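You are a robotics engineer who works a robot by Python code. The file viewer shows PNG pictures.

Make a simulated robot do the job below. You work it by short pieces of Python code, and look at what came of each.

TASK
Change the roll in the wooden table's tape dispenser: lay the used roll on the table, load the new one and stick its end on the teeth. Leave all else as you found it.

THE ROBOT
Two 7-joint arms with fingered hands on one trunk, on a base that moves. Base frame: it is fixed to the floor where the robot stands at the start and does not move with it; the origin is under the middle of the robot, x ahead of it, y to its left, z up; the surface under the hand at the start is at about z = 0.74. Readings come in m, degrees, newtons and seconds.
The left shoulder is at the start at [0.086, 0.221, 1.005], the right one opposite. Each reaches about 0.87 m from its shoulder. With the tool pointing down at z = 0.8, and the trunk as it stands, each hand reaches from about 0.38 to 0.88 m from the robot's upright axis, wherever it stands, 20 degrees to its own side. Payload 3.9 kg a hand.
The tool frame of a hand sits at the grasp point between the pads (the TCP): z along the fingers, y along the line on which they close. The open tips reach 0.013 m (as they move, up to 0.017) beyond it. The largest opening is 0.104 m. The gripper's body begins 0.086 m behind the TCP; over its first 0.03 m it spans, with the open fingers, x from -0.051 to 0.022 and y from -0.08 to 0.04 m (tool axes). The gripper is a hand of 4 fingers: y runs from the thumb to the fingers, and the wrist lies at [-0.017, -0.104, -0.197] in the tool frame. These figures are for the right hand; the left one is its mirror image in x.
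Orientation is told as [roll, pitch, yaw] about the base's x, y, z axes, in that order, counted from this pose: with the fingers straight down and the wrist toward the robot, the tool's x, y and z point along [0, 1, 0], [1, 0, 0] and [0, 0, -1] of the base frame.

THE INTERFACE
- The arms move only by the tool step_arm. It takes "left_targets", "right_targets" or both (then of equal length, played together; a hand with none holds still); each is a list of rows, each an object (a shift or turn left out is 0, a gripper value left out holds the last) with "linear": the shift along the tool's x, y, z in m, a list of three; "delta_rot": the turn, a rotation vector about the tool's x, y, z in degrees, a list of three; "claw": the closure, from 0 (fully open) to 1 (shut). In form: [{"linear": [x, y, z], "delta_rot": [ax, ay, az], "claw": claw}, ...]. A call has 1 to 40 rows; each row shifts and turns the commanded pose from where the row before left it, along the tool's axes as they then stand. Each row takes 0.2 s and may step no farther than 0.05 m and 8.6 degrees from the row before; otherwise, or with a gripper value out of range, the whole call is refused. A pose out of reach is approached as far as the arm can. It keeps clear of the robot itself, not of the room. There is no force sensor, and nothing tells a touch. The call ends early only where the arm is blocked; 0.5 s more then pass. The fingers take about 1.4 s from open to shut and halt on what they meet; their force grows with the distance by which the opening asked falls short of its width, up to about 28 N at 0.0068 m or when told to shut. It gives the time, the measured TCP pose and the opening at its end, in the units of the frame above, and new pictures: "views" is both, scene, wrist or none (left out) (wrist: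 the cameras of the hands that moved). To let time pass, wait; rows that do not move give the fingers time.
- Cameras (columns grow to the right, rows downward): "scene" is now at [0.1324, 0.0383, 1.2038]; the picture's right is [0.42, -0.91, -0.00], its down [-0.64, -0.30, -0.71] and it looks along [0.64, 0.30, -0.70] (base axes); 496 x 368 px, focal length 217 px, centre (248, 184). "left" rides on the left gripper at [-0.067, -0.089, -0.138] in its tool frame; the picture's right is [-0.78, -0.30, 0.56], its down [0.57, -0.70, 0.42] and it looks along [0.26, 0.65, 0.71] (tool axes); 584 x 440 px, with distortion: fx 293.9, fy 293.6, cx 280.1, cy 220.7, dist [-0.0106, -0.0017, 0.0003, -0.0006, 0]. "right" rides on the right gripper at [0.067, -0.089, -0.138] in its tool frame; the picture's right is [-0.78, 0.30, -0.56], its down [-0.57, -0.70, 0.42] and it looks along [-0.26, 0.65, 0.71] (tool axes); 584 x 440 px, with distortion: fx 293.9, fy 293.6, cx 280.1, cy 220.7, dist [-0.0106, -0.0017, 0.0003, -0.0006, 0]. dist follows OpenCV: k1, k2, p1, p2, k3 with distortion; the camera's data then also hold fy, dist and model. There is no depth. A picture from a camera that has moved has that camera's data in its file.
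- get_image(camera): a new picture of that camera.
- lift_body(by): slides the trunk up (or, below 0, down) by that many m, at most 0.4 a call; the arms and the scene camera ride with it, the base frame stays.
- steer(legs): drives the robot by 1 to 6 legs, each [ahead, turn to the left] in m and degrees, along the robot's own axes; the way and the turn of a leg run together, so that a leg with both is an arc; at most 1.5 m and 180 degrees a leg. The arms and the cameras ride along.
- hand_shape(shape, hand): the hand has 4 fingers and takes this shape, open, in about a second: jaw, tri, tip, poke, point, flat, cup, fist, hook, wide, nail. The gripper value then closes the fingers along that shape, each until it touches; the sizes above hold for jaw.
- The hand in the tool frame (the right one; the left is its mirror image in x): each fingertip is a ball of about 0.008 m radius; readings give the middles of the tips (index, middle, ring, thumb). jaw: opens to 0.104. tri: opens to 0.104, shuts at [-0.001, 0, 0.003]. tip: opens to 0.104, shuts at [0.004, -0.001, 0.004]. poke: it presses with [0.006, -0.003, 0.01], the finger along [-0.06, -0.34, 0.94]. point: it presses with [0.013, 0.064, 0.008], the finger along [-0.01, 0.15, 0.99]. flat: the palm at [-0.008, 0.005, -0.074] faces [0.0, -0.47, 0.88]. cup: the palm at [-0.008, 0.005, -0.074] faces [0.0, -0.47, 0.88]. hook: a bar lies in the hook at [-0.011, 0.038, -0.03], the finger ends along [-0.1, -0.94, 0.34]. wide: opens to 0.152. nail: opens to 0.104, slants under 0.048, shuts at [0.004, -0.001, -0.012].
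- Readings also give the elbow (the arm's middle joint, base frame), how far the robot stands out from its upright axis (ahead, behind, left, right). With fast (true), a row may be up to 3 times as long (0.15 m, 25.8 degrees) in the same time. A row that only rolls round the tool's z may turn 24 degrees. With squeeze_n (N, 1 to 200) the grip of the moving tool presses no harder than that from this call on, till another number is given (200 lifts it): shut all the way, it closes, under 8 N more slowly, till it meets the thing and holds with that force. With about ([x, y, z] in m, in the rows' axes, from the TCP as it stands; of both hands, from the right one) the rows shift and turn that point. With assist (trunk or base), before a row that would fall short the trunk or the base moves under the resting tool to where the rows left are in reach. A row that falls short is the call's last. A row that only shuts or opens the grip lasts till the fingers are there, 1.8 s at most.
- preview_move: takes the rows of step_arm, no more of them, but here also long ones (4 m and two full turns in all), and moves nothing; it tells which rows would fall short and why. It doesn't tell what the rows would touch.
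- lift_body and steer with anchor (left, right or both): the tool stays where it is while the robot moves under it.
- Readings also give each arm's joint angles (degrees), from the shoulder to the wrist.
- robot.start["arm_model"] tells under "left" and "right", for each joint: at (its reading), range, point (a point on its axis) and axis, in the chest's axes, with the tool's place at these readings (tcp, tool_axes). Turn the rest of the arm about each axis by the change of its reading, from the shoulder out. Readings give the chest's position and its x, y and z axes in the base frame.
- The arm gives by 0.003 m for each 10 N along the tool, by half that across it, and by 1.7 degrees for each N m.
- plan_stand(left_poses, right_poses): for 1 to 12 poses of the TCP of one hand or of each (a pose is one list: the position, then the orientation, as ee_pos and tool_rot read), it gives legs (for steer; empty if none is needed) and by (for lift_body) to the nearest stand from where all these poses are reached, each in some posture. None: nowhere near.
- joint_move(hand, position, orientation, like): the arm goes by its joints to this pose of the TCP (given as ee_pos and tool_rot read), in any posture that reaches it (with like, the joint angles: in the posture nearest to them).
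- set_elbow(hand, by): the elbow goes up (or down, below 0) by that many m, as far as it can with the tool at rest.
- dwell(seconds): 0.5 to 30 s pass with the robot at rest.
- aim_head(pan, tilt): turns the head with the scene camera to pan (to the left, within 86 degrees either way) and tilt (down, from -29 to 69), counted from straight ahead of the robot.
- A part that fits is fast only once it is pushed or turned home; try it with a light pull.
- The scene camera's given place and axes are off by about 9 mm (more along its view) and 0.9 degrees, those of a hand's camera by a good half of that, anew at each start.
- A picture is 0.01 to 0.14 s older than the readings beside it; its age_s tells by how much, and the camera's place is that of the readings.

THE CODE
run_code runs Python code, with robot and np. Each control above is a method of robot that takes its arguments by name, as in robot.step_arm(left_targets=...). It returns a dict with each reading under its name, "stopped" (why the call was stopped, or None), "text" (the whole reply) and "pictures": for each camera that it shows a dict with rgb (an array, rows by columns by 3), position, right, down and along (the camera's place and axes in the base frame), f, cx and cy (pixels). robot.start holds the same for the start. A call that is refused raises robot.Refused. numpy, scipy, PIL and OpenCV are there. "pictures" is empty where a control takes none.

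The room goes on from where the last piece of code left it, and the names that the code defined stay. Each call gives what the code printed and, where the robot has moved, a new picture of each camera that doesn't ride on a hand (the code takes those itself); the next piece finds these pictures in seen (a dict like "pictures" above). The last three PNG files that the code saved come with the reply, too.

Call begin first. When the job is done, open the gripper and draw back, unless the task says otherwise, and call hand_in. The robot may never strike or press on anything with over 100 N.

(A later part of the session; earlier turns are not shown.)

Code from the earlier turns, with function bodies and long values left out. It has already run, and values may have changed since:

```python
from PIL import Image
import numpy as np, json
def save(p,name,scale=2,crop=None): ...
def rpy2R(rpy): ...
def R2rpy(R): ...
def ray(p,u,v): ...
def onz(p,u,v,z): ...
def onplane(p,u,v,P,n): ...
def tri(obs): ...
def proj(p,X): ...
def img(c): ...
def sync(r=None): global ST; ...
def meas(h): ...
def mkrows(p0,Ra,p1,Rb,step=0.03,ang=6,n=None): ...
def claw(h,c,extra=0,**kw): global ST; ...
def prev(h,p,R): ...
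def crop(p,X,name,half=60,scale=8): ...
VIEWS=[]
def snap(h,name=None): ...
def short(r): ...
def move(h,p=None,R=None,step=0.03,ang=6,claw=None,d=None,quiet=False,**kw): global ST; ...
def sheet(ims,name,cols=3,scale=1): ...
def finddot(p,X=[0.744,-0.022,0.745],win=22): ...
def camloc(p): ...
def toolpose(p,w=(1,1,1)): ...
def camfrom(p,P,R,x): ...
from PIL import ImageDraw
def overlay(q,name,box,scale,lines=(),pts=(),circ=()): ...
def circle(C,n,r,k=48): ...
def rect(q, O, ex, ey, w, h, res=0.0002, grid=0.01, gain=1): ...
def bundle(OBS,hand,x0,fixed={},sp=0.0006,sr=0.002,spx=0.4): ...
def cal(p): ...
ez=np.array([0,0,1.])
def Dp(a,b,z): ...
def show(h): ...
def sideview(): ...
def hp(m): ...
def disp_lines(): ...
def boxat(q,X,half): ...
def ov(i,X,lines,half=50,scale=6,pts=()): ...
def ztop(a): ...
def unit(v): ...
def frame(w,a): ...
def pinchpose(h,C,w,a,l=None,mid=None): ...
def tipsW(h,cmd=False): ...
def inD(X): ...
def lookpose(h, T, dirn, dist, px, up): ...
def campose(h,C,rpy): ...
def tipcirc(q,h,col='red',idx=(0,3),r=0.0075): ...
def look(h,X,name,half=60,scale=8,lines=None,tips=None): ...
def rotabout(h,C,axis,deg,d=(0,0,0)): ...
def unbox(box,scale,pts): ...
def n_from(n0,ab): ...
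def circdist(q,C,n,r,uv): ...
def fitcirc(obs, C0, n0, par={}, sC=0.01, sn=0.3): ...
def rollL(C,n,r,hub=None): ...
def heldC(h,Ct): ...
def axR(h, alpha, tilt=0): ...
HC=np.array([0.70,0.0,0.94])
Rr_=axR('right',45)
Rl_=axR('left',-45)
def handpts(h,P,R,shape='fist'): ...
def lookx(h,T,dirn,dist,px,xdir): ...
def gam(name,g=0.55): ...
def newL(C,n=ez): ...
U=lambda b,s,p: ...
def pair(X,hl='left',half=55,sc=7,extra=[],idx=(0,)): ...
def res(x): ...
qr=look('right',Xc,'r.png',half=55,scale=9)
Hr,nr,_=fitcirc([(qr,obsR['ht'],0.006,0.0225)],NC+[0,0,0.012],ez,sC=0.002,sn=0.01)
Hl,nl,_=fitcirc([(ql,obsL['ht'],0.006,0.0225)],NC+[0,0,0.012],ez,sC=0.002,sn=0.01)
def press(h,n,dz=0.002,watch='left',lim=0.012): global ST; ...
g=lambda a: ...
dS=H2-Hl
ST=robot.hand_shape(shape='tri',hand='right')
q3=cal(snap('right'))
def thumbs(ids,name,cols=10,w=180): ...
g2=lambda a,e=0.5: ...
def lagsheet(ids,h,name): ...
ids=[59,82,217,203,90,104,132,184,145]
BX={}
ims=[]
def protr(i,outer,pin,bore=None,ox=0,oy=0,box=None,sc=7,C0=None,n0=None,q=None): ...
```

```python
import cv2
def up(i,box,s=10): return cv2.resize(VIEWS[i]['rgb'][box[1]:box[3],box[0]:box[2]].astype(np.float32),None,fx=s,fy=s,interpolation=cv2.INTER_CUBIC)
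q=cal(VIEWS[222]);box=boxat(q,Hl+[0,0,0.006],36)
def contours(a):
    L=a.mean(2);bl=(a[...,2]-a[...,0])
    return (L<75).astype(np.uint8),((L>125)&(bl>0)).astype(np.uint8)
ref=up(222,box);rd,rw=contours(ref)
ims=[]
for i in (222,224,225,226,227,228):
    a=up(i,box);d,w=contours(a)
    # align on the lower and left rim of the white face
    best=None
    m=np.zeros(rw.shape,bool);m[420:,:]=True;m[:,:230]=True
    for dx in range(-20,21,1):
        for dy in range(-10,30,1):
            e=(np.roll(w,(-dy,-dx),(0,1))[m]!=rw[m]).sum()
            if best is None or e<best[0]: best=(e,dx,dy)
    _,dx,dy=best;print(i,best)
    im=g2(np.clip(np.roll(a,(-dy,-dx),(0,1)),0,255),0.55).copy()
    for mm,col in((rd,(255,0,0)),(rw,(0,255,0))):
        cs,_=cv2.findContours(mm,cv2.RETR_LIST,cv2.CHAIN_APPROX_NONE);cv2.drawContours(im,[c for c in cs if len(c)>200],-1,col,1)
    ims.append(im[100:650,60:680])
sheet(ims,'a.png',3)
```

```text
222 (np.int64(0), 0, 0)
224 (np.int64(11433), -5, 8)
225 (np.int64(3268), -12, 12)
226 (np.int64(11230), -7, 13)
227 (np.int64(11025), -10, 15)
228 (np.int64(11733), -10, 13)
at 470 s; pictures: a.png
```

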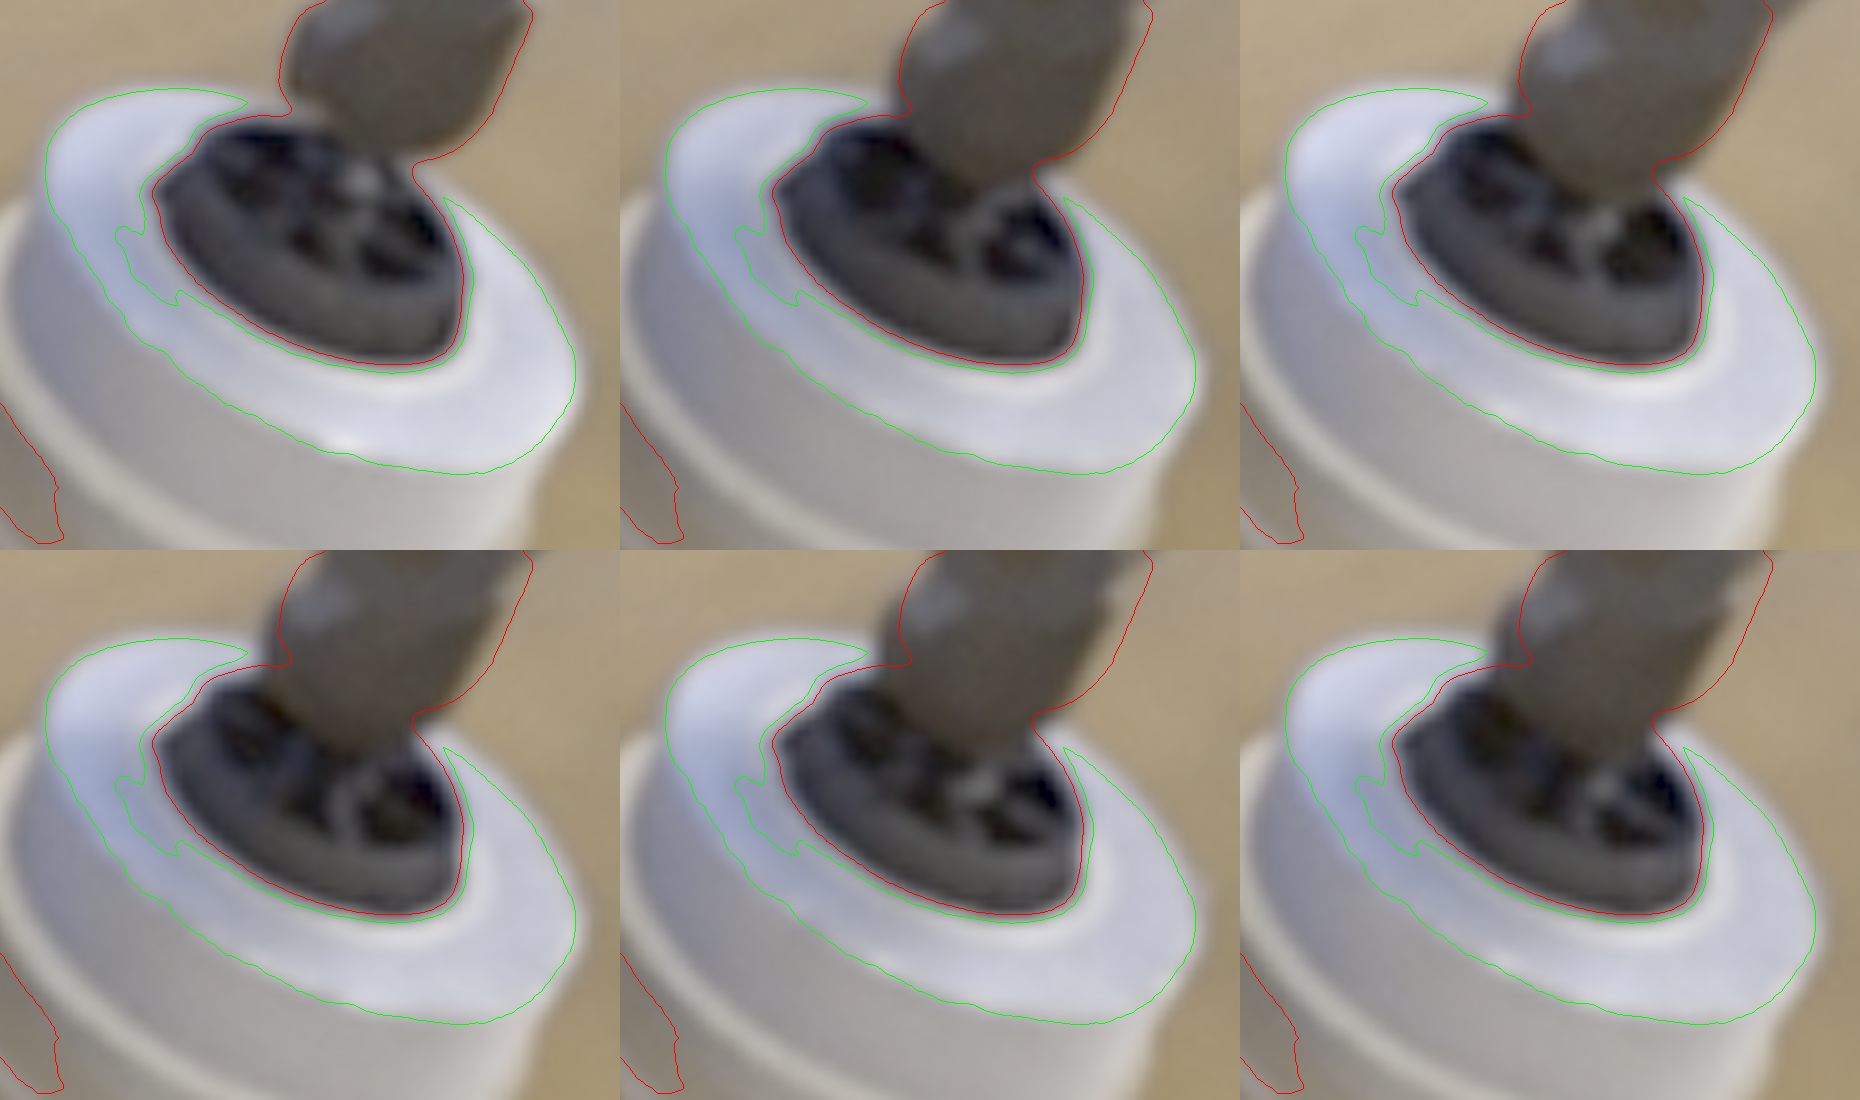

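```python
for i in list(range(180,204))+[50,51,52,53,54,55,56,57,58]:
    v=VIEWS[i];print(i,v['hand'],np.round(v['cmd'][0],4),np.round(R2rpy(v['cmd'][1]),1),'meas',np.round(v['meas'][0],4))
print(np.round(Rr_,3),np.round(Rl_,3),HC)
```

```text
180 left [ 0.621 -0.052  0.795] [0. 0. 0.] meas [ 0.6236 -0.0519  0.7958]
181 right [ 0.66  -0.155  0.8  ] [ 55. -15.  20.] meas [ 0.6603 -0.1543  0.8005]
182 left [ 0.6155 -0.0534  0.7611] [0. 0. 0.] meas [ 0.6177 -0.0521  0.7642]
183 right [ 0.66  -0.155  0.8  ] [ 55. -15.  20.] meas [ 0.6603 -0.1543  0.8005]
184 left [ 0.6145 -0.0534  0.7801] [0. 0. 0.] meas [ 0.6155 -0.0523  0.7847]
185 right [ 0.66  -0.155  0.8  ] [ 55. -15.  20.] meas [ 0.6603 -0.1543  0.8005]
186 right [ 0.7   -0.035  0.94 ] [90. 45.  0.] meas [ 0.6995 -0.0347  0.9408]
187 left [0.6991 0.0048 0.9398] [-90. -45.   0.] meas [0.7013 0.0083 0.941 ]
188 left [0.6991 0.0048 0.9398] [-90. -45.   0.] meas [0.7014 0.0081 0.9409]
189 right [ 0.7024 -0.0163  0.9406] [90. 45.  0.] meas [ 0.7018 -0.0159  0.9415]
190 left [0.6991 0.0048 0.9398] [-90. -45.   0.] meas [0.7013 0.0078 0.9409]
191 right [ 0.7024 -0.0183  0.9406] [90. 45.  0.] meas [ 0.7019 -0.0172  0.9412]
192 left [0.6991 0.0048 0.9398] [-90. -45.   0.] meas [0.7014 0.008  0.941 ]
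193 right [ 0.7024 -0.0203  0.9406] [90. 45.  0.] meas [ 0.7025 -0.0181  0.9401]
194 left [0.6991 0.0048 0.9398] [-90. -45.   0.] meas [0.7013 0.0082 0.941 ]
195 right [ 0.7024 -0.0223  0.9406] [90. 45.  0.] meas [ 0.7028 -0.0206  0.9421]
196 right [ 0.7024 -0.0843  0.9406] [90. 45.  0.] meas [ 0.7031 -0.0818  0.9405]
197 left [0.6991 0.0048 0.9398] [-90. -45.   0.] meas [0.7013 0.008  0.941 ]
198 right [ 0.6642 -0.039   0.7935] [0. 0. 0.] meas [ 0.6639 -0.0391  0.7946]
199 right [ 0.7  -0.03  0.94] [90. 45.  0.] meas [ 0.7004 -0.0286  0.9403]
200 left [0.6991 0.0048 0.9398] [-90. -45.   0.] meas [0.6999 0.0064 0.9404]
201 right [ 0.7006 -0.0052  0.9392] [90. 45.  0.] meas [ 0.6999 -0.0041  0.941 ]
202 left [0.69 0.06 0.8 ] [-55. -15. -20.] meas [0.6916 0.0617 0.802 ]
203 right [ 0.6636 -0.0362  0.7878] [0. 0. 0.] meas [ 0.6643 -0.0362  0.7891]
50 right [ 0.7  -0.16  0.88] [20.  0.  0.] meas [ 0.6995 -0.16    0.8783]
51 left [0.72   0.0757 0.7954] [ -1.7 -44.8 -71.7] meas [0.7215 0.0744 0.7957]
52 right [ 0.7173 -0.0155  0.8401] [45.  0.  0.] meas [ 0.7162 -0.0145  0.8396]
53 right [0.7158 0.0384 0.7949] [ 50.1   7.1 -14.9] meas [0.7157 0.0399 0.7946]
54 left [0.72   0.0757 0.7954] [ -1.7 -44.8 -71.7] meas [0.7211 0.0757 0.7963]
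55 right [0.7182 0.0541 0.7818] [ 50.1   7.1 -14.9] meas [0.7178 0.0543 0.7803]
56 left [0.72   0.0757 0.7954] [ -1.7 -44.8 -71.7] meas [0.7211 0.0756 0.7965]
57 right [0.7182 0.0541 0.7818] [ 50.1   7.1 -14.9] meas [0.7178 0.0545 0.7803]
58 left [0.72   0.1513 0.8561] [ -1.7 -44.8 -71.7] meas [0.7204 0.1513 0.8573]
[[ 0.707  0.707  0.   ]
 [ 0.     0.     1.   ]
 [ 0.707 -0.707  0.   ]] [[ 0.707  0.707  0.   ]
 [ 0.     0.    -1.   ]
 [-0.707  0.707  0.   ]] [0.7  0.   0.94]
at 470 s; pictures: none, as the robot has not moved
```

```python
SC=np.array([0.6548,-0.0343,0.7600])
move('right',d=[0,0,0.03],quiet=True)
move('right',[0.685,-0.135,0.80],[55,-15,20])
qr=look('right',SC+[0,0,-0.005],'r.png',half=50,scale=10)
a=np.array(Image.open('r.png'));b=np.array(overlay(qr,None,boxat(qr,SC+[0,0,-0.005],50),10,lines=rollL(SC,ez,0.0225)+newL(SC-0.012*ez)+[([SC-0.006*ez+0.0242*np.array([np.cos(t),np.sin(t),0]),SC-0.006*ez+0.03*np.array([np.cos(t),np.sin(t),0])],c) for t,c in zip(np.radians([0,-90,-180,-135,-45]),['red','yellow','cyan','white','white'])]))
sheet([g2(a,0.7),b],'r.png',2,0.9)
```

```text
right pos [ 0.6853 -0.1349  0.8012] rpy [ 55.1 -15.1  20.1] gap 0.0971 err mm [0.3 0.1 1.2] deg 0.19 q [16.5, 50.1, -27.1, 92.4, 121.5, -40.6, -21.1] elbow [0.3016, -0.4313, 0.9659] chest z 1.1476
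at 475 s; pictures: scene, r.png
```

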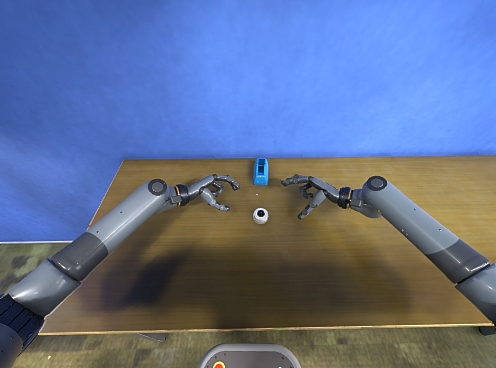

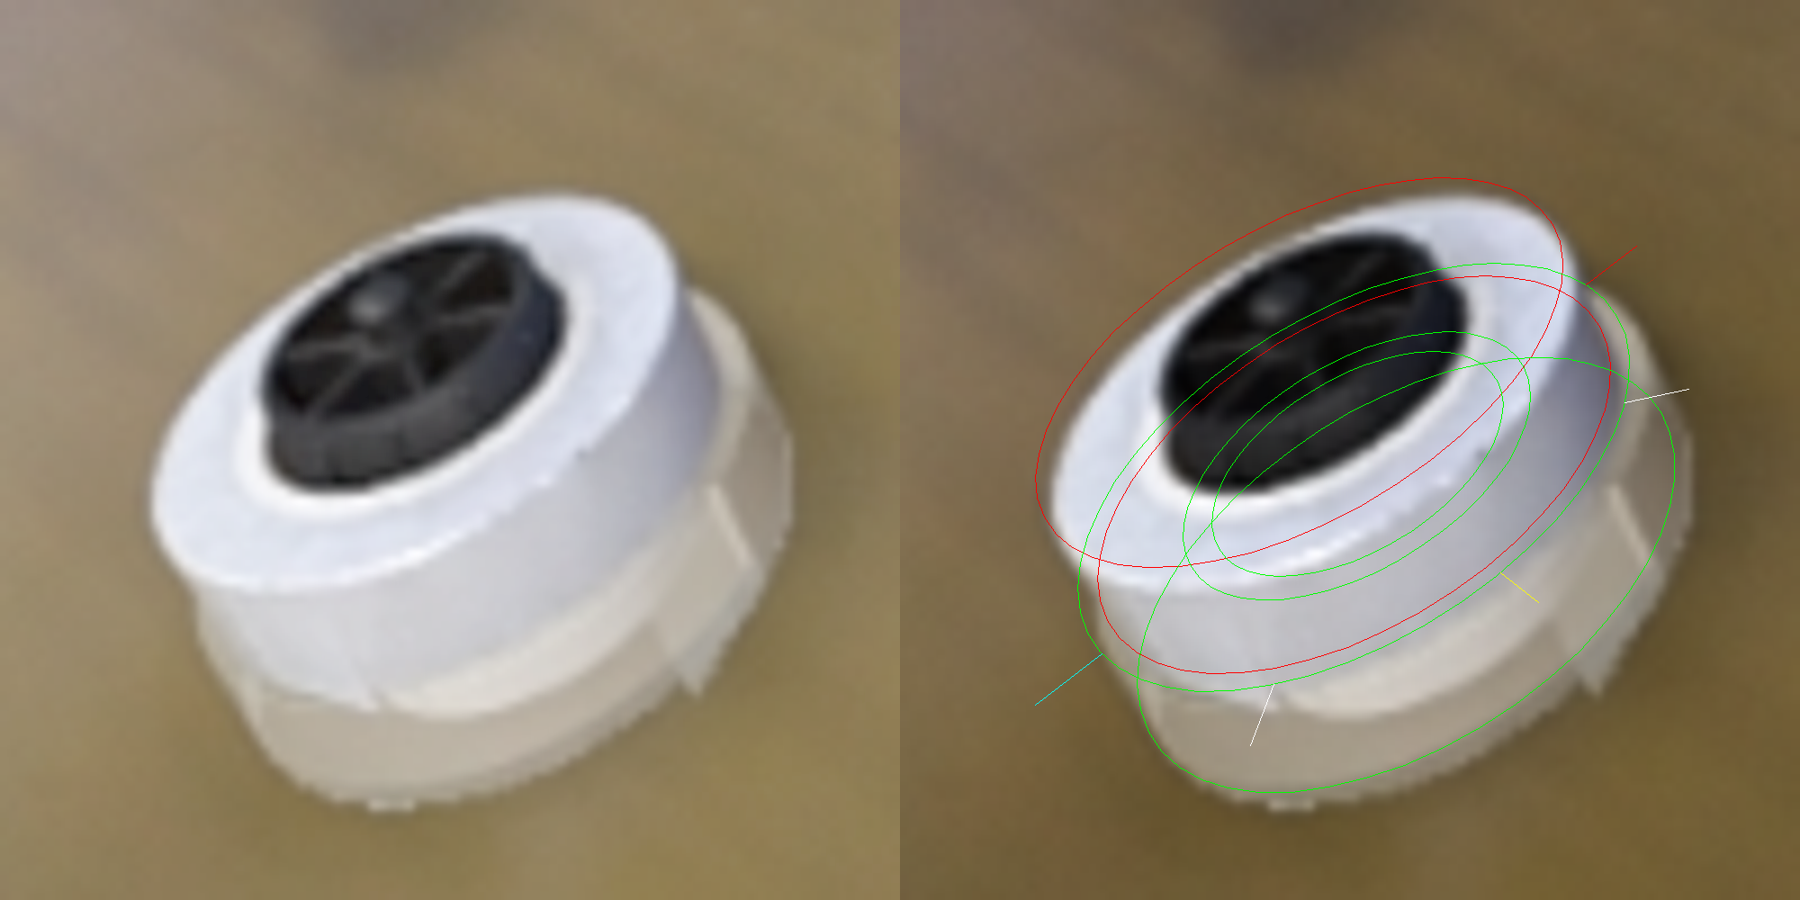

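```python
Rg=rpy2R([0,0,-45])
move('left',d=[0,0,0.04],quiet=True)
CtL=np.array([0.001,0.0008,0.005])
move('left',SC+[0,0,0.06]-Rg@CtL,Rg)
move('left',d=[0,0,-0.03])
ql=look('left',SC+[0,0,0.003],'l.png',half=50,scale=9,lines=rollL(SC,ez,0.0225))
print(ST['left_fingertips'])
```

```text
left pos [ 0.6567 -0.0332  0.8264] rpy [  0.3   0.  -44.9] gap 0.0596 err mm [3.2 1.2 1.4] deg 0.32 q [45.0, 39.5, -62.1, 112.3, 38.0, -61.1, 33.6] elbow [0.4203, 0.3562, 1.0021] chest z 1.1471 
left pos [ 0.6572 -0.0336  0.7982] rpy [ -0.2   0.3 -45. ] gap 0.0596 err mm [3.7 0.8 3.2] deg 0.36 q [43.2, 38.1, -63.8, 109.3, 36.0, -58.4, 33.1] elbow [0.4148, 0.3515, 0.9864] chest z 1.1481 
[[-0.01, 0.0381, 0.0045], [0.0111, 0.0382, 0.0042], [0.0301, -0.0073, -0.0536], [-0.0003, -0.0392, 0.0026]]
at 481 s; pictures: scene, l.png
```

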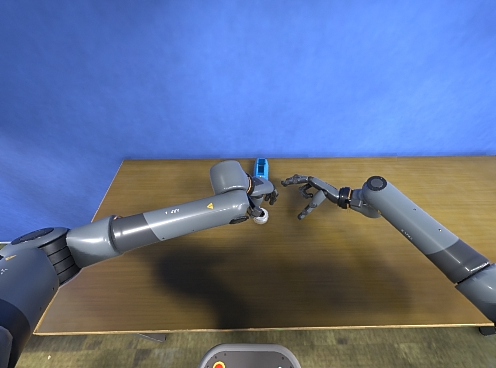

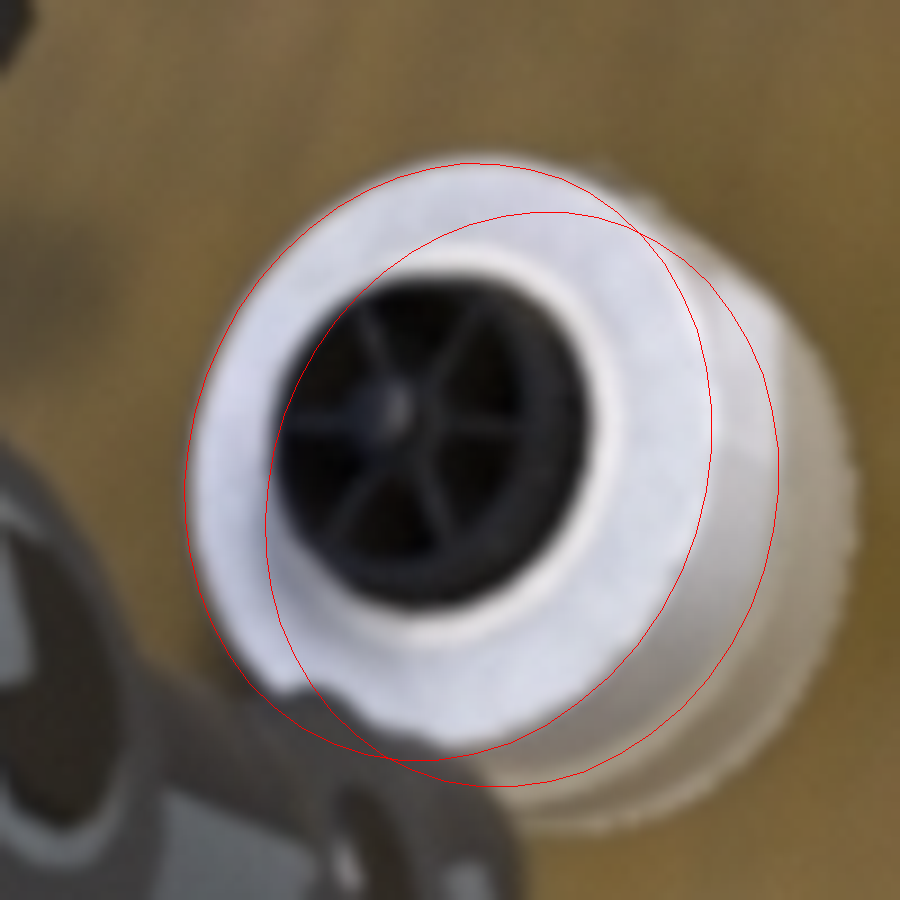

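```python
b=boxat(ql,SC+[0,0,0.003],50)
SL,_,_=fitcirc([(ql,unbox(b,9,[(480,152),(360,185),(260,275),(200,390),(188,500),(210,605),(265,682),(450,743),(560,700),(660,600),(712,470),(705,340),(650,230),(570,168)]),0.006,0.0225)],SC,ez,sC=0.002,sn=0.003)
offL=np.array([0.0033,0.001,0.002])
tgt=np.r_[SL[:2],0.7595]-Rg@CtL
move('left',tgt-offL+[0,0,0.012],Rg,step=0.01)
move('left',tgt-offL,Rg,step=0.006)
print('target',tgt)
sheet(pair(SC,'left',half=60,sc=7,idx=(0,1,3)),'a.png',2)
```

```text
C [ 0.6551 -0.0353  0.7598] n [ 0.0001 -0.0005  1.    ] {} rms px 0.15 sd mm [0.4 0.1 0.6] deg [0.2 0.2]
left pos [ 0.6514 -0.0343  0.7774] rpy [ -0.2   0.2 -45. ] gap 0.0596 err mm [0.9 2.2 2.9] deg 0.28 q [41.4, 37.0, -65.1, 107.6, 33.4, -56.5, 33.3] elbow [0.4066, 0.3505, 0.9798] chest z 1.1481 
left pos [ 0.6522 -0.0336  0.7647] rpy [ -0.1   0.2 -45. ] gap 0.0596 err mm [1.7 2.9 2.2] deg 0.22 q [40.6, 36.4, -65.7, 106.0, 32.4, -55.1, 33.0] elbow [0.4049, 0.3476, 0.9747] chest z 1.1481 
target [ 0.6538 -0.0355  0.7645]
at 485 s; pictures: scene, a.png
```

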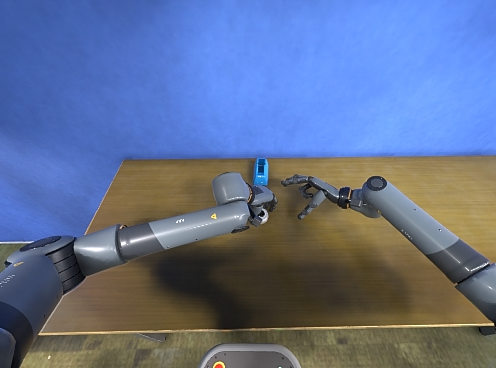

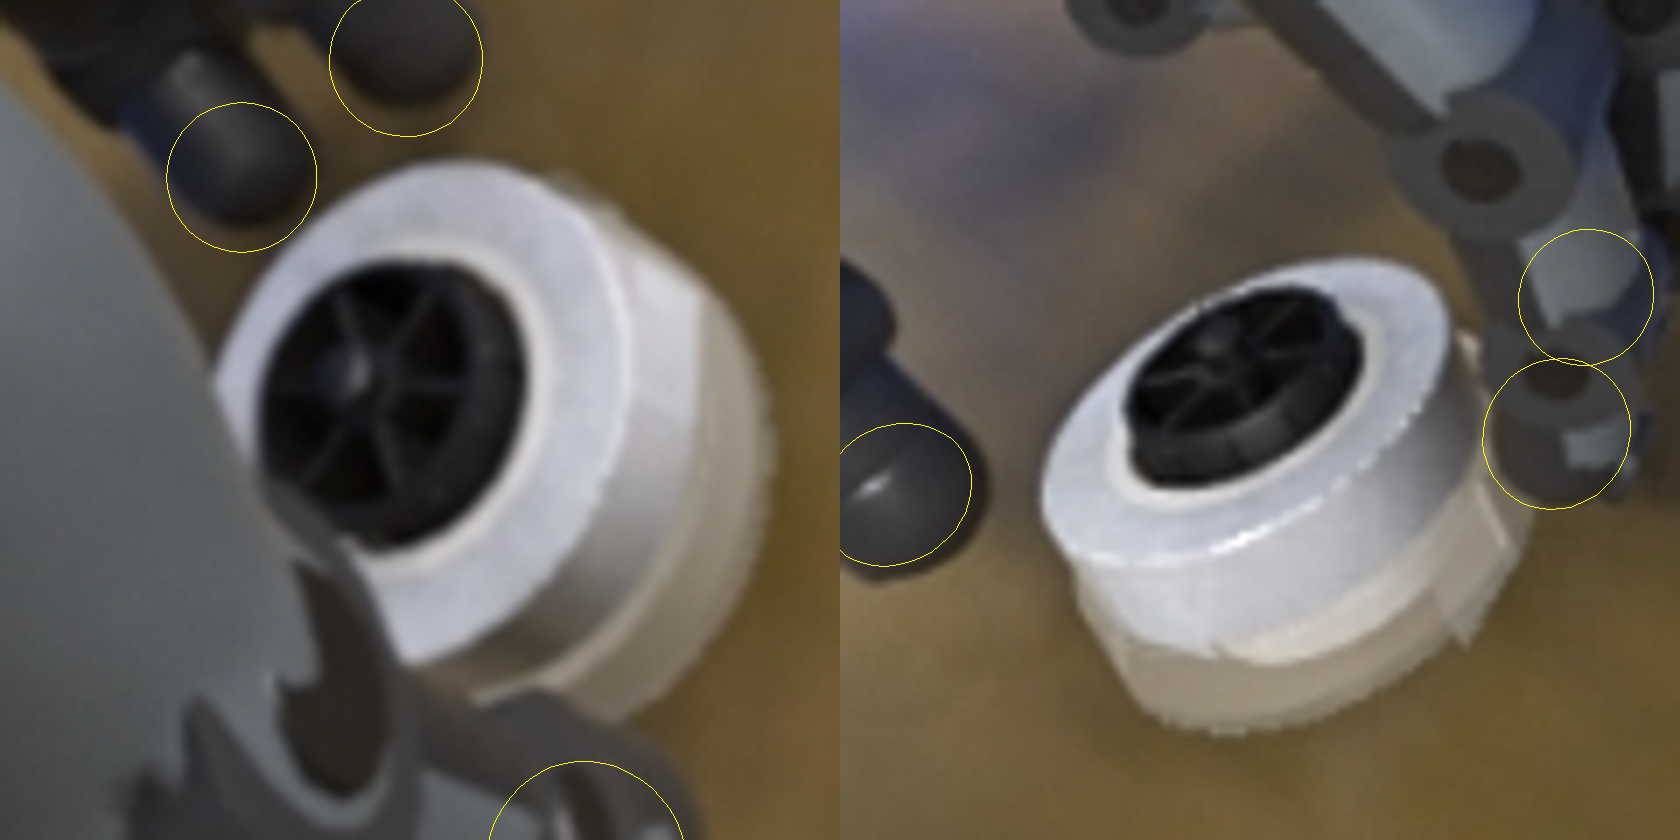

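```python
move('left',d=[0.0015,-0.0013,0],quiet=True)
claw('left',0.53,extra=2,squeeze_n=8)
claw('left',1.0,extra=3,squeeze_n=8)
show('left')
move('left',d=[0,0,0.012],step=0.004)
sheet(pair(SC+[0,0,0.008],None,half=60,sc=7),'a.png',2)
```

```text
left gap 0.0487 tips [[-0.01, 0.0319, 0.0036], [0.0109, 0.0325, 0.004], [0.0301, -0.0073, -0.0536], [0.0, -0.0327, 0.0036]] None
left gap 0.038 tips [[-0.0092, 0.0259, 0.004], [0.0109, 0.0271, 0.0041], [0.0306, -0.0061, -0.0619], [-0.0003, -0.0277, 0.0032]] None
left pos [ 0.6531 -0.0357  0.7653] rpy [ -0.1   0.2 -45. ] gap 0.038 err mm [1.1 2.1 2.8] deg 0.22 q [40.8, 36.1, -65.7, 105.7, 32.5, -55.1, 32.9] elbow [0.4067, 0.3476, 0.9764] chest z 1.148 
left pos [ 0.655  -0.0357  0.778 ] rpy [ -0.2   0.2 -45. ] gap 0.038 err mm [3.  2.1 3.5] deg 0.28 q [41.6, 36.7, -64.9, 107.1, 33.6, -56.5, 33.0] elbow [0.4129, 0.3471, 0.981] chest z 1.148
at 492 s; pictures: scene, a.png
```

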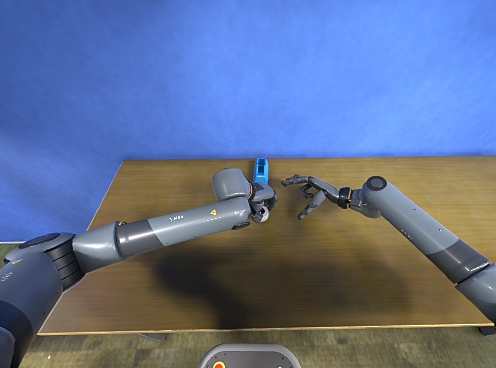

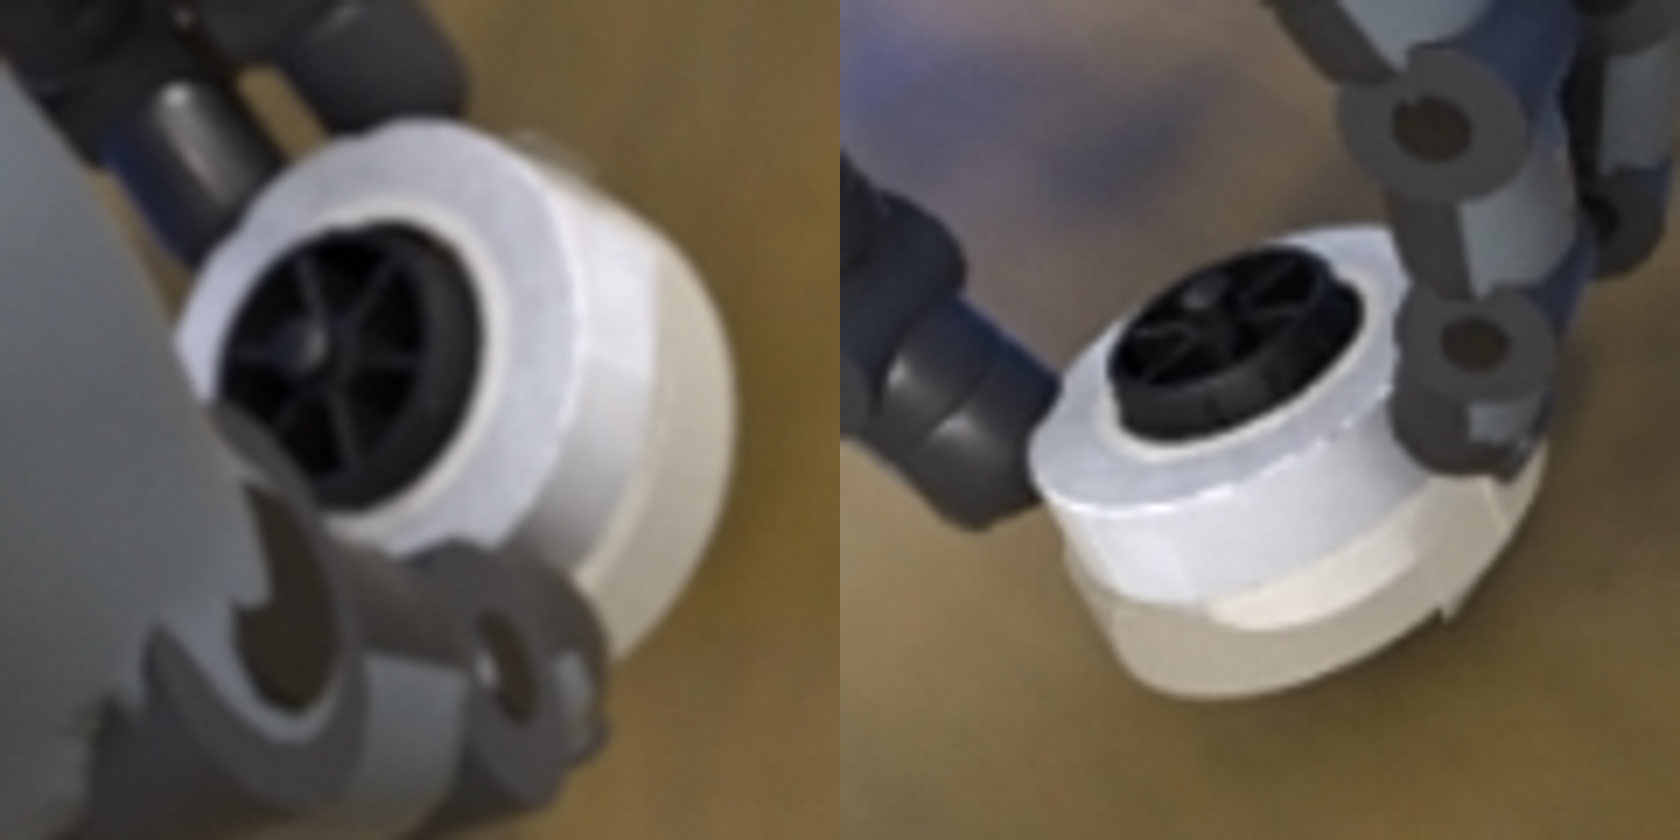

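```python
claw('right',0.40,extra=0,squeeze_n=8)
move('right',[0.70,-0.14,0.88],[65,5,10],quiet=True)
move('right',[0.70,-0.10,0.94],Rr_)
move('left',d=[0,0,0.04],step=0.01,quiet=True)
r=prev('left',[0.6991,0.0048,0.9398],Rl_)
```

```text
right gap 0.0648 tips [[0.011, 0.0394, 0.0041], [-0.0107, 0.04, 0.0029], [-0.0297, -0.0071, -0.0539], [-0.0004, -0.0395, 0.0031]] None
right pos [ 0.6992 -0.0986  0.9412] rpy [89.8 45.1  0. ] gap 0.0647 err mm [-0.8  1.4  1.2] deg 0.22 q [41.3, 76.4, -54.3, 114.9, 120.2, -20.7, 81.2] elbow [0.3364, -0.4841, 1.1133] chest z 1.1498 
every row is in reach
left fingertips at the last pose, as now bent (base frame): [[0.714, 0.002, 0.967], [0.729, 0.002, 0.954], [0.72, 0.071, 0.919], [0.682, 0.004, 0.923]]
at 500 s; pictures: scene
```

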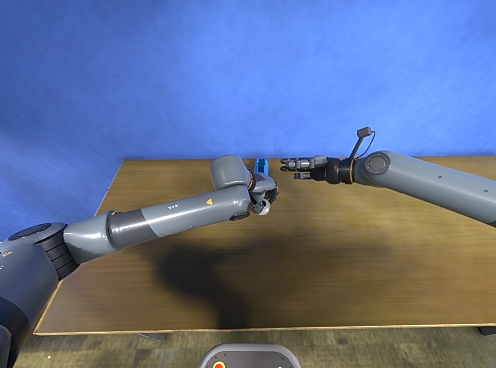

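```python
move('left',d=[0.01,0.07,0.02],step=0.015,quiet=True)
move('left',[0.6991,0.03,0.9398],Rl_,step=0.015,ang=4,quiet=True)
move('left',[0.6991,0.0048,0.9398],Rl_,step=0.01)
move('right',[0.70,-0.045,0.94],Rr_,step=0.015)
NCh=heldC('left',np.array([0.001,0.001,0.017]));print(NCh)
qr=cal(snap('right'));ql=cal(snap('left'))
br=boxat(qr,NCh,55);bl=boxat(ql,NCh,55)
ny=np.array([0,-1.,0])
sheet([g2(np.array(overlay(qr,None,br,8,lines=newL(NCh,ny))),0.7),g2(np.array(overlay(ql,None,bl,8,lines=newL(NCh,ny))),0.7)],'a.png',2)
```

```text
left pos [0.7023 0.0063 0.9427] rpy [-90.2 -45.    0. ] gap 0.0371 err mm [3.2 1.5 2.9] deg 0.2 q [14.4, 18.6, -10.8, 88.6, 137.4, -48.2, -49.8] elbow [0.3032, 0.3032, 0.8858] chest z 1.1476 
right pos [ 0.6993 -0.0435  0.9403] rpy [89.7 44.8 -0.1] gap 0.0647 err mm [-0.7  1.5  0.3] deg 0.31 q [57.9, 73.5, -75.0, 117.9, 102.7, -8.8, 102.1] elbow [0.3784, -0.4608, 1.1385] chest z 1.1479 
[ 0.7031 -0.01    0.9418]
at 509 s; pictures: scene, a.png
```

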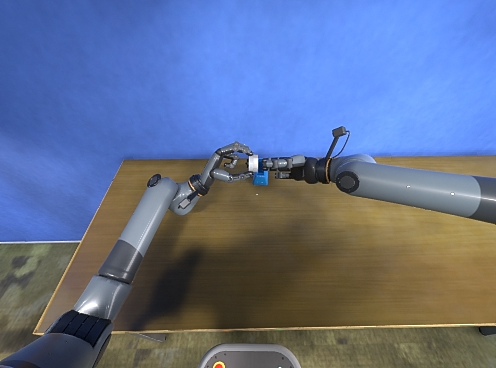

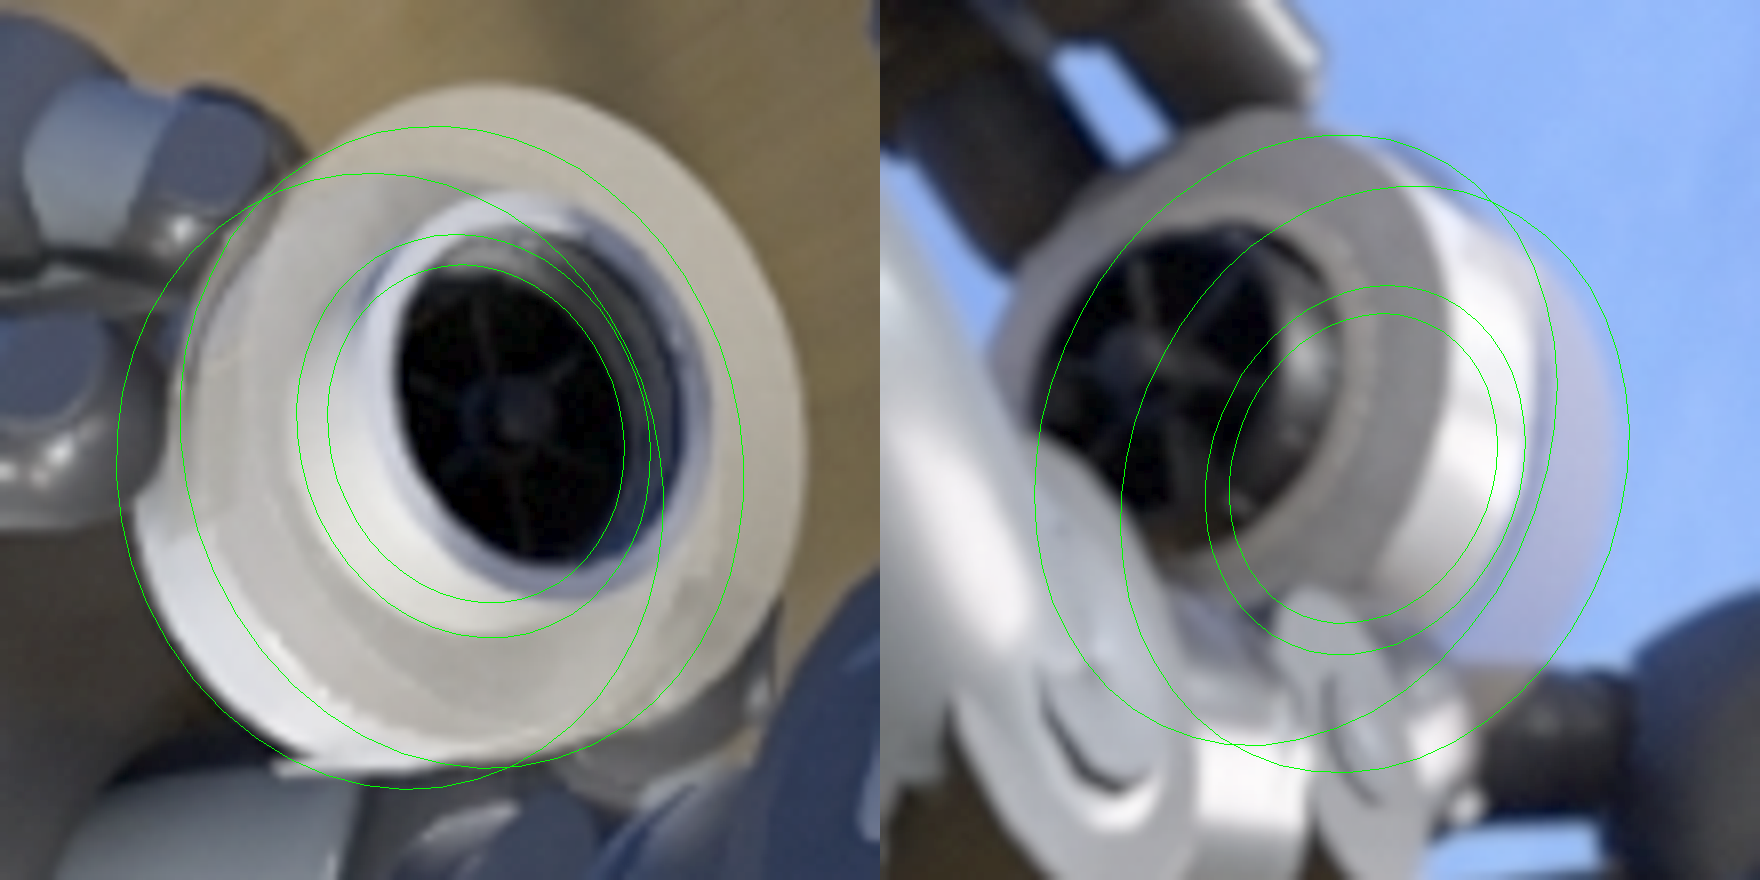

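```python
Cn,nn,_=fitcirc([(qr,unbox(br,8,[(490,80),(370,115),(310,170),(700,700),(785,580),(808,440),(780,300),(700,180),(600,105)]),0.006,0.0242),
 (qr,unbox(br,8,[(500,222),(420,275),(392,370),(410,470),(470,545),(560,570),(650,530),(690,440),(675,340),(620,265),(560,228)]),0.006,0.0128)],NCh,ny,sC=0.005,sn=0.05)
Ct=qr['R'].T@(Cn-qr['P']);print('in right tool',Ct,qr['R'].T@nn)
sheet([g2(np.array(overlay(qr,None,br,8,lines=newL(Cn,nn)+rollL(Cn-0.012*nn,nn,0.0225))),0.7),g2(np.array(overlay(ql,None,bl,8,lines=newL(Cn,nn)+rollL(Cn-0.012*nn,nn,0.0225))),0.7)],'a.png',2)
```

```text
C [ 0.7036 -0.0192  0.9415] n [-0.0134 -0.9998 -0.0155] {} rms px 0.26 sd mm [0.1 0.9 0.6] deg [0.8 0.9]
in right tool [0.0035 0.0018 0.0249] [-0.0237  0.0016 -0.9997]
at 509 s; pictures: a.png
```

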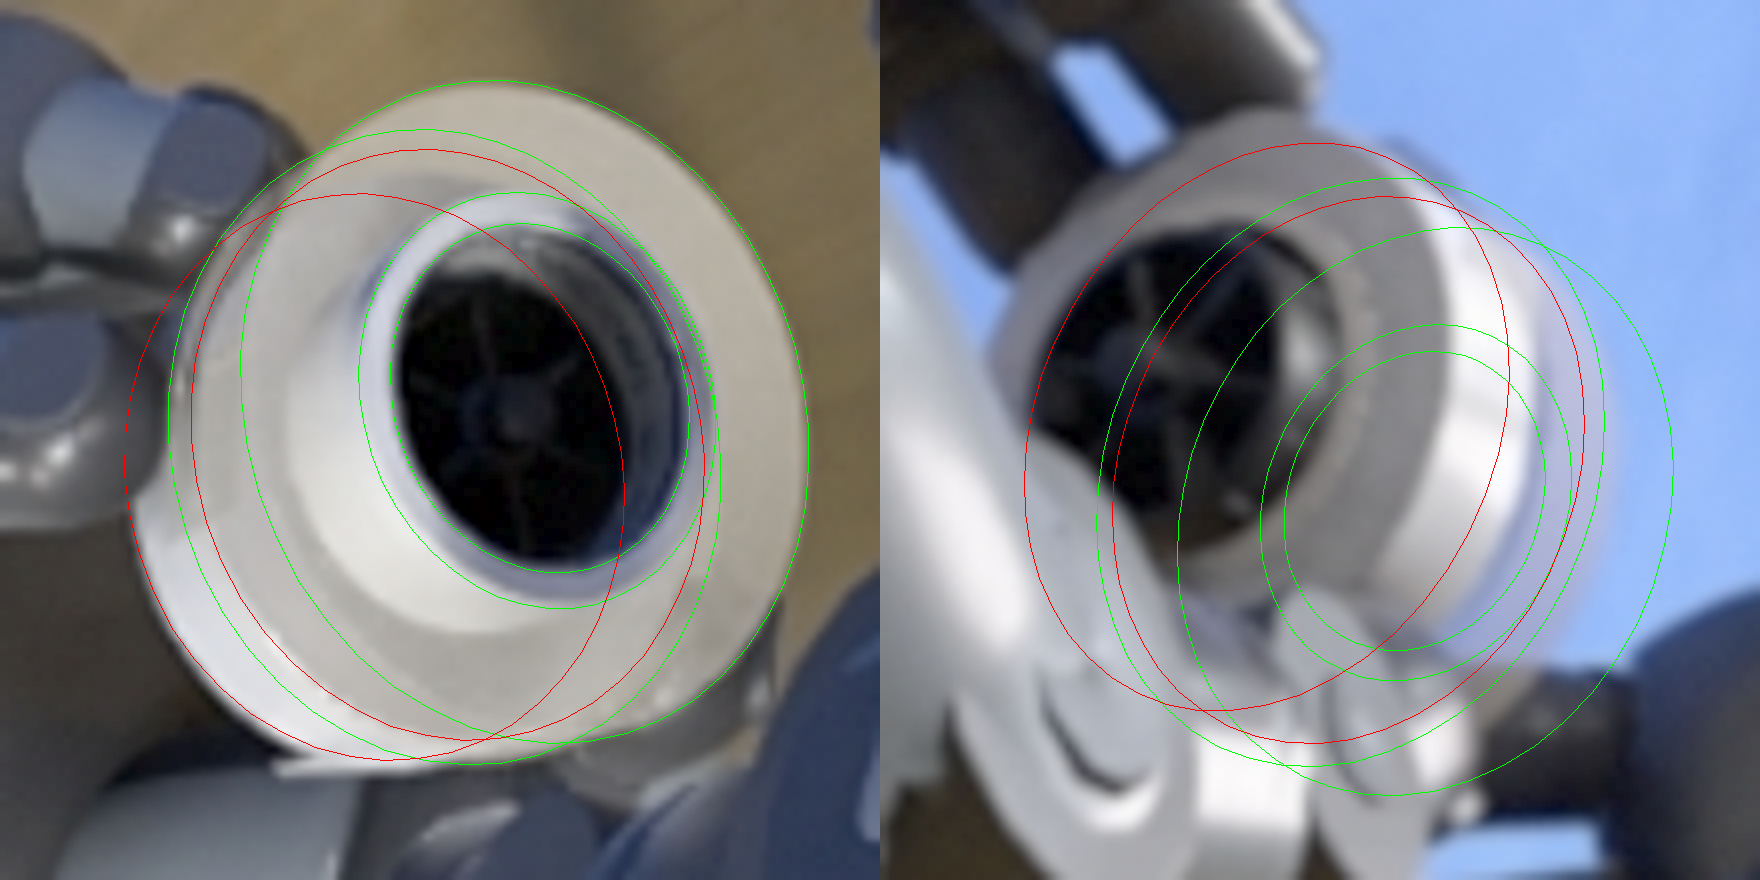

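```python
ST=robot.dwell(seconds=1);show('left');show('right')
qr2=cal(snap('right'));ql2=cal(snap('left'))
print(qr['P'],qr2['P'],ql['P'],ql2['P'],VIEWS[-2].get('age_s'),VIEWS[-4].get('age_s'))
br=boxat(qr,NCh,110);bl=boxat(ql,NCh,110)
L=lambda q:tipcirc(q,'left','yellow',(0,1,3))+tipcirc(q,'right','cyan',(0,1,3))
sheet([g2(np.array(overlay(qr2,None,br,4,lines=L(qr2)+newL(Cn,nn))),0.7),g2(np.array(overlay(ql2,None,bl,4,lines=L(ql2)+newL(Cn,nn))),0.7)],'a.png',2)
p=robot.get_image(camera='scene');pp=p['pictures']['scene'] if 'pictures' in p else p
save(pp,'s.png',8,(200,120,320,200))
```

```text
left pos [0.7017 0.0067 0.9418] rpy [-90.  -44.9   0. ] gap 0.0378 err mm [2.6 1.9 2. ] deg 0.1 q [14.3, 18.6, -10.8, 88.6, 137.4, -48.3, -49.8] elbow [0.3032, 0.3032, 0.8858] chest z 1.1479 
right pos [ 0.7013 -0.0435  0.9399] rpy [89.6 44.9  0. ] gap 0.0647 err mm [ 1.3  1.5 -0.1] deg 0.41 q [57.9, 73.6, -75.1, 117.9, 102.7, -8.8, 102.2] elbow [0.3784, -0.4608, 1.1385] chest z 1.1479 
[ 0.6999 -0.0441  0.9403] [ 0.7006 -0.0442  0.9401] [0.7016 0.0054 0.9423] [0.7017 0.0054 0.9423] 0.098 0.093
at 510 s; pictures: scene, a.png, s.png
```

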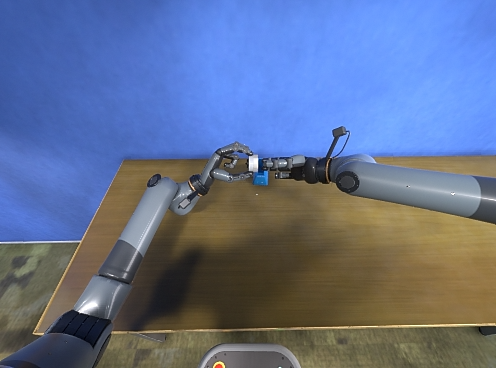

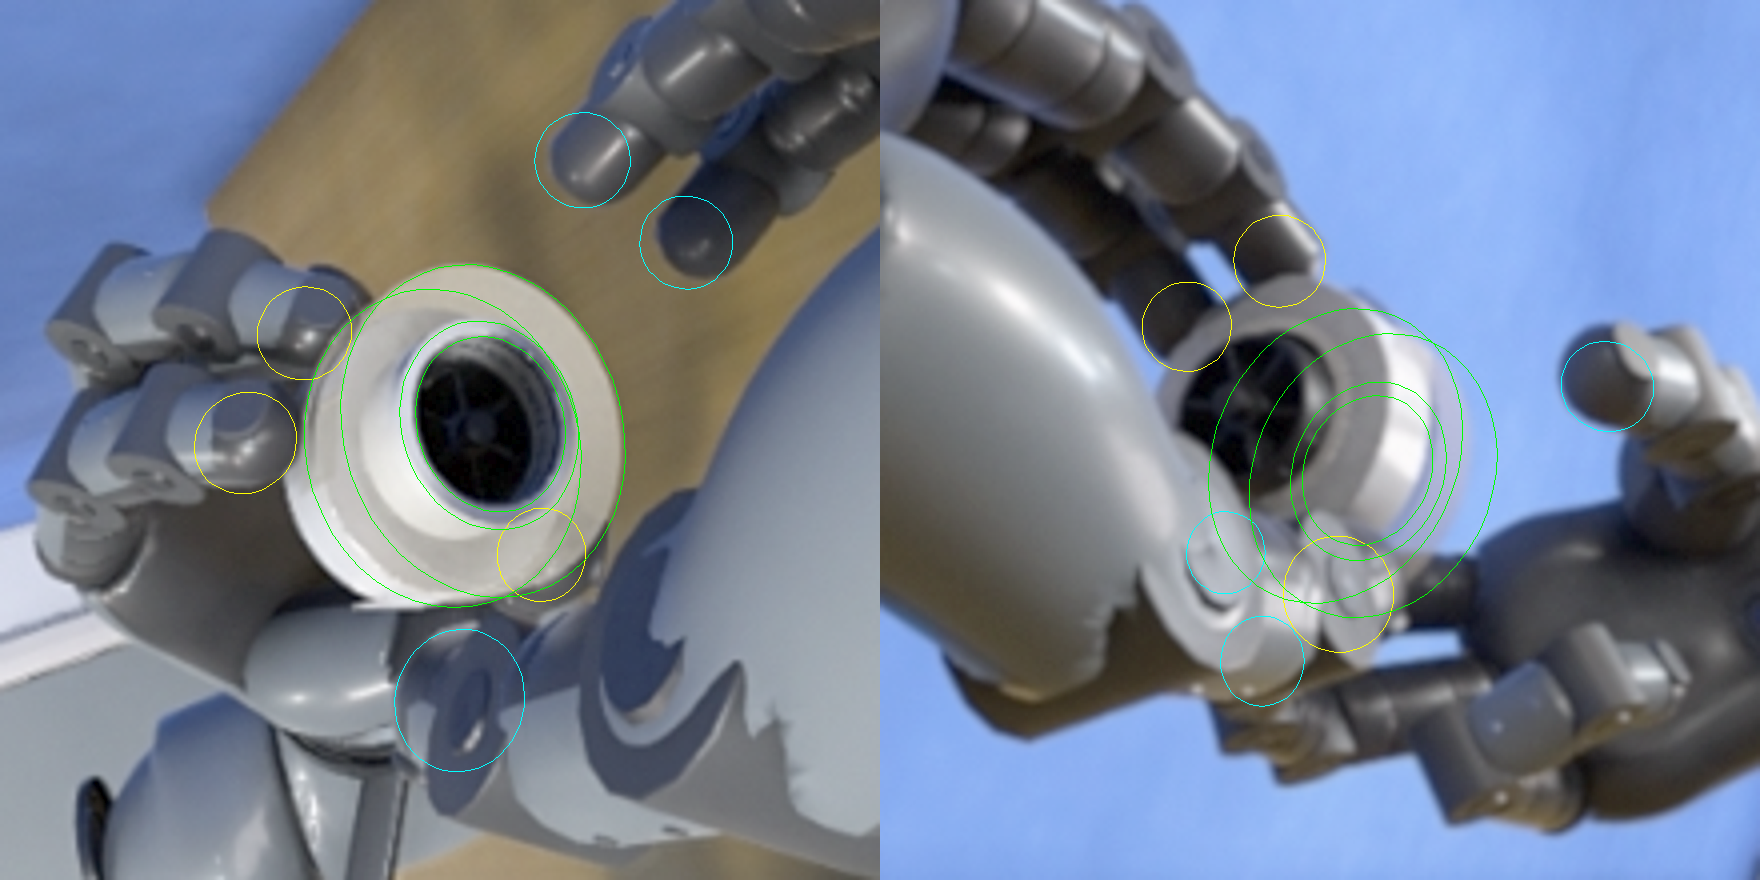

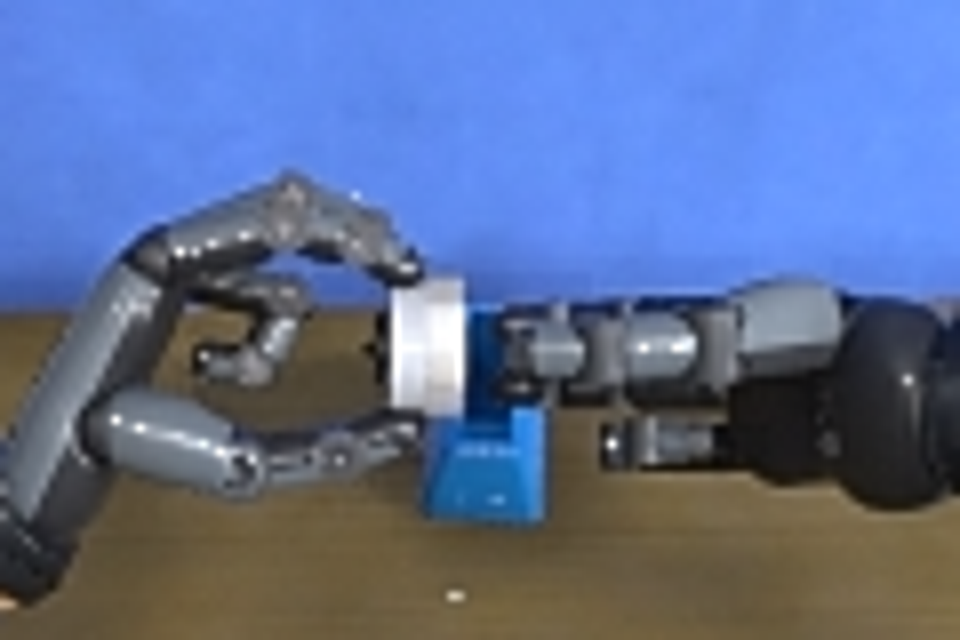

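```python
def scene(name='s.png',box=(200,120,320,200),sc=8):
    p=robot.get_image(camera='scene');pp=p['pictures']['scene'] if 'pictures' in p else p
    save(pp,name,sc,box);return pp
move('right',d=Rr_@np.array([0.0038,0.0018,0.019]),step=0.007)
qr=cal(snap('right'));X=qr['P']+qr['R']@np.array([-0.001,0.001,0.008]);br=boxat(qr,X,60)
Image.fromarray(g2(np.array(overlay(qr,None,br,8,lines=newL(X,ny))),0.7)).save('a.png')
scene();
```

```text
right pos [ 0.7032 -0.0264  0.9435] rpy [89.7 44.8  0.1] gap 0.0647 err mm [-0.8 -0.4  2.1] deg 0.43 q [65.3, 71.8, -85.5, 117.9, 86.3, -2.9, 120.1] elbow [0.3939, -0.4514, 1.1502] chest z 1.1475
at 512 s; pictures: scene, a.png, s.png
```

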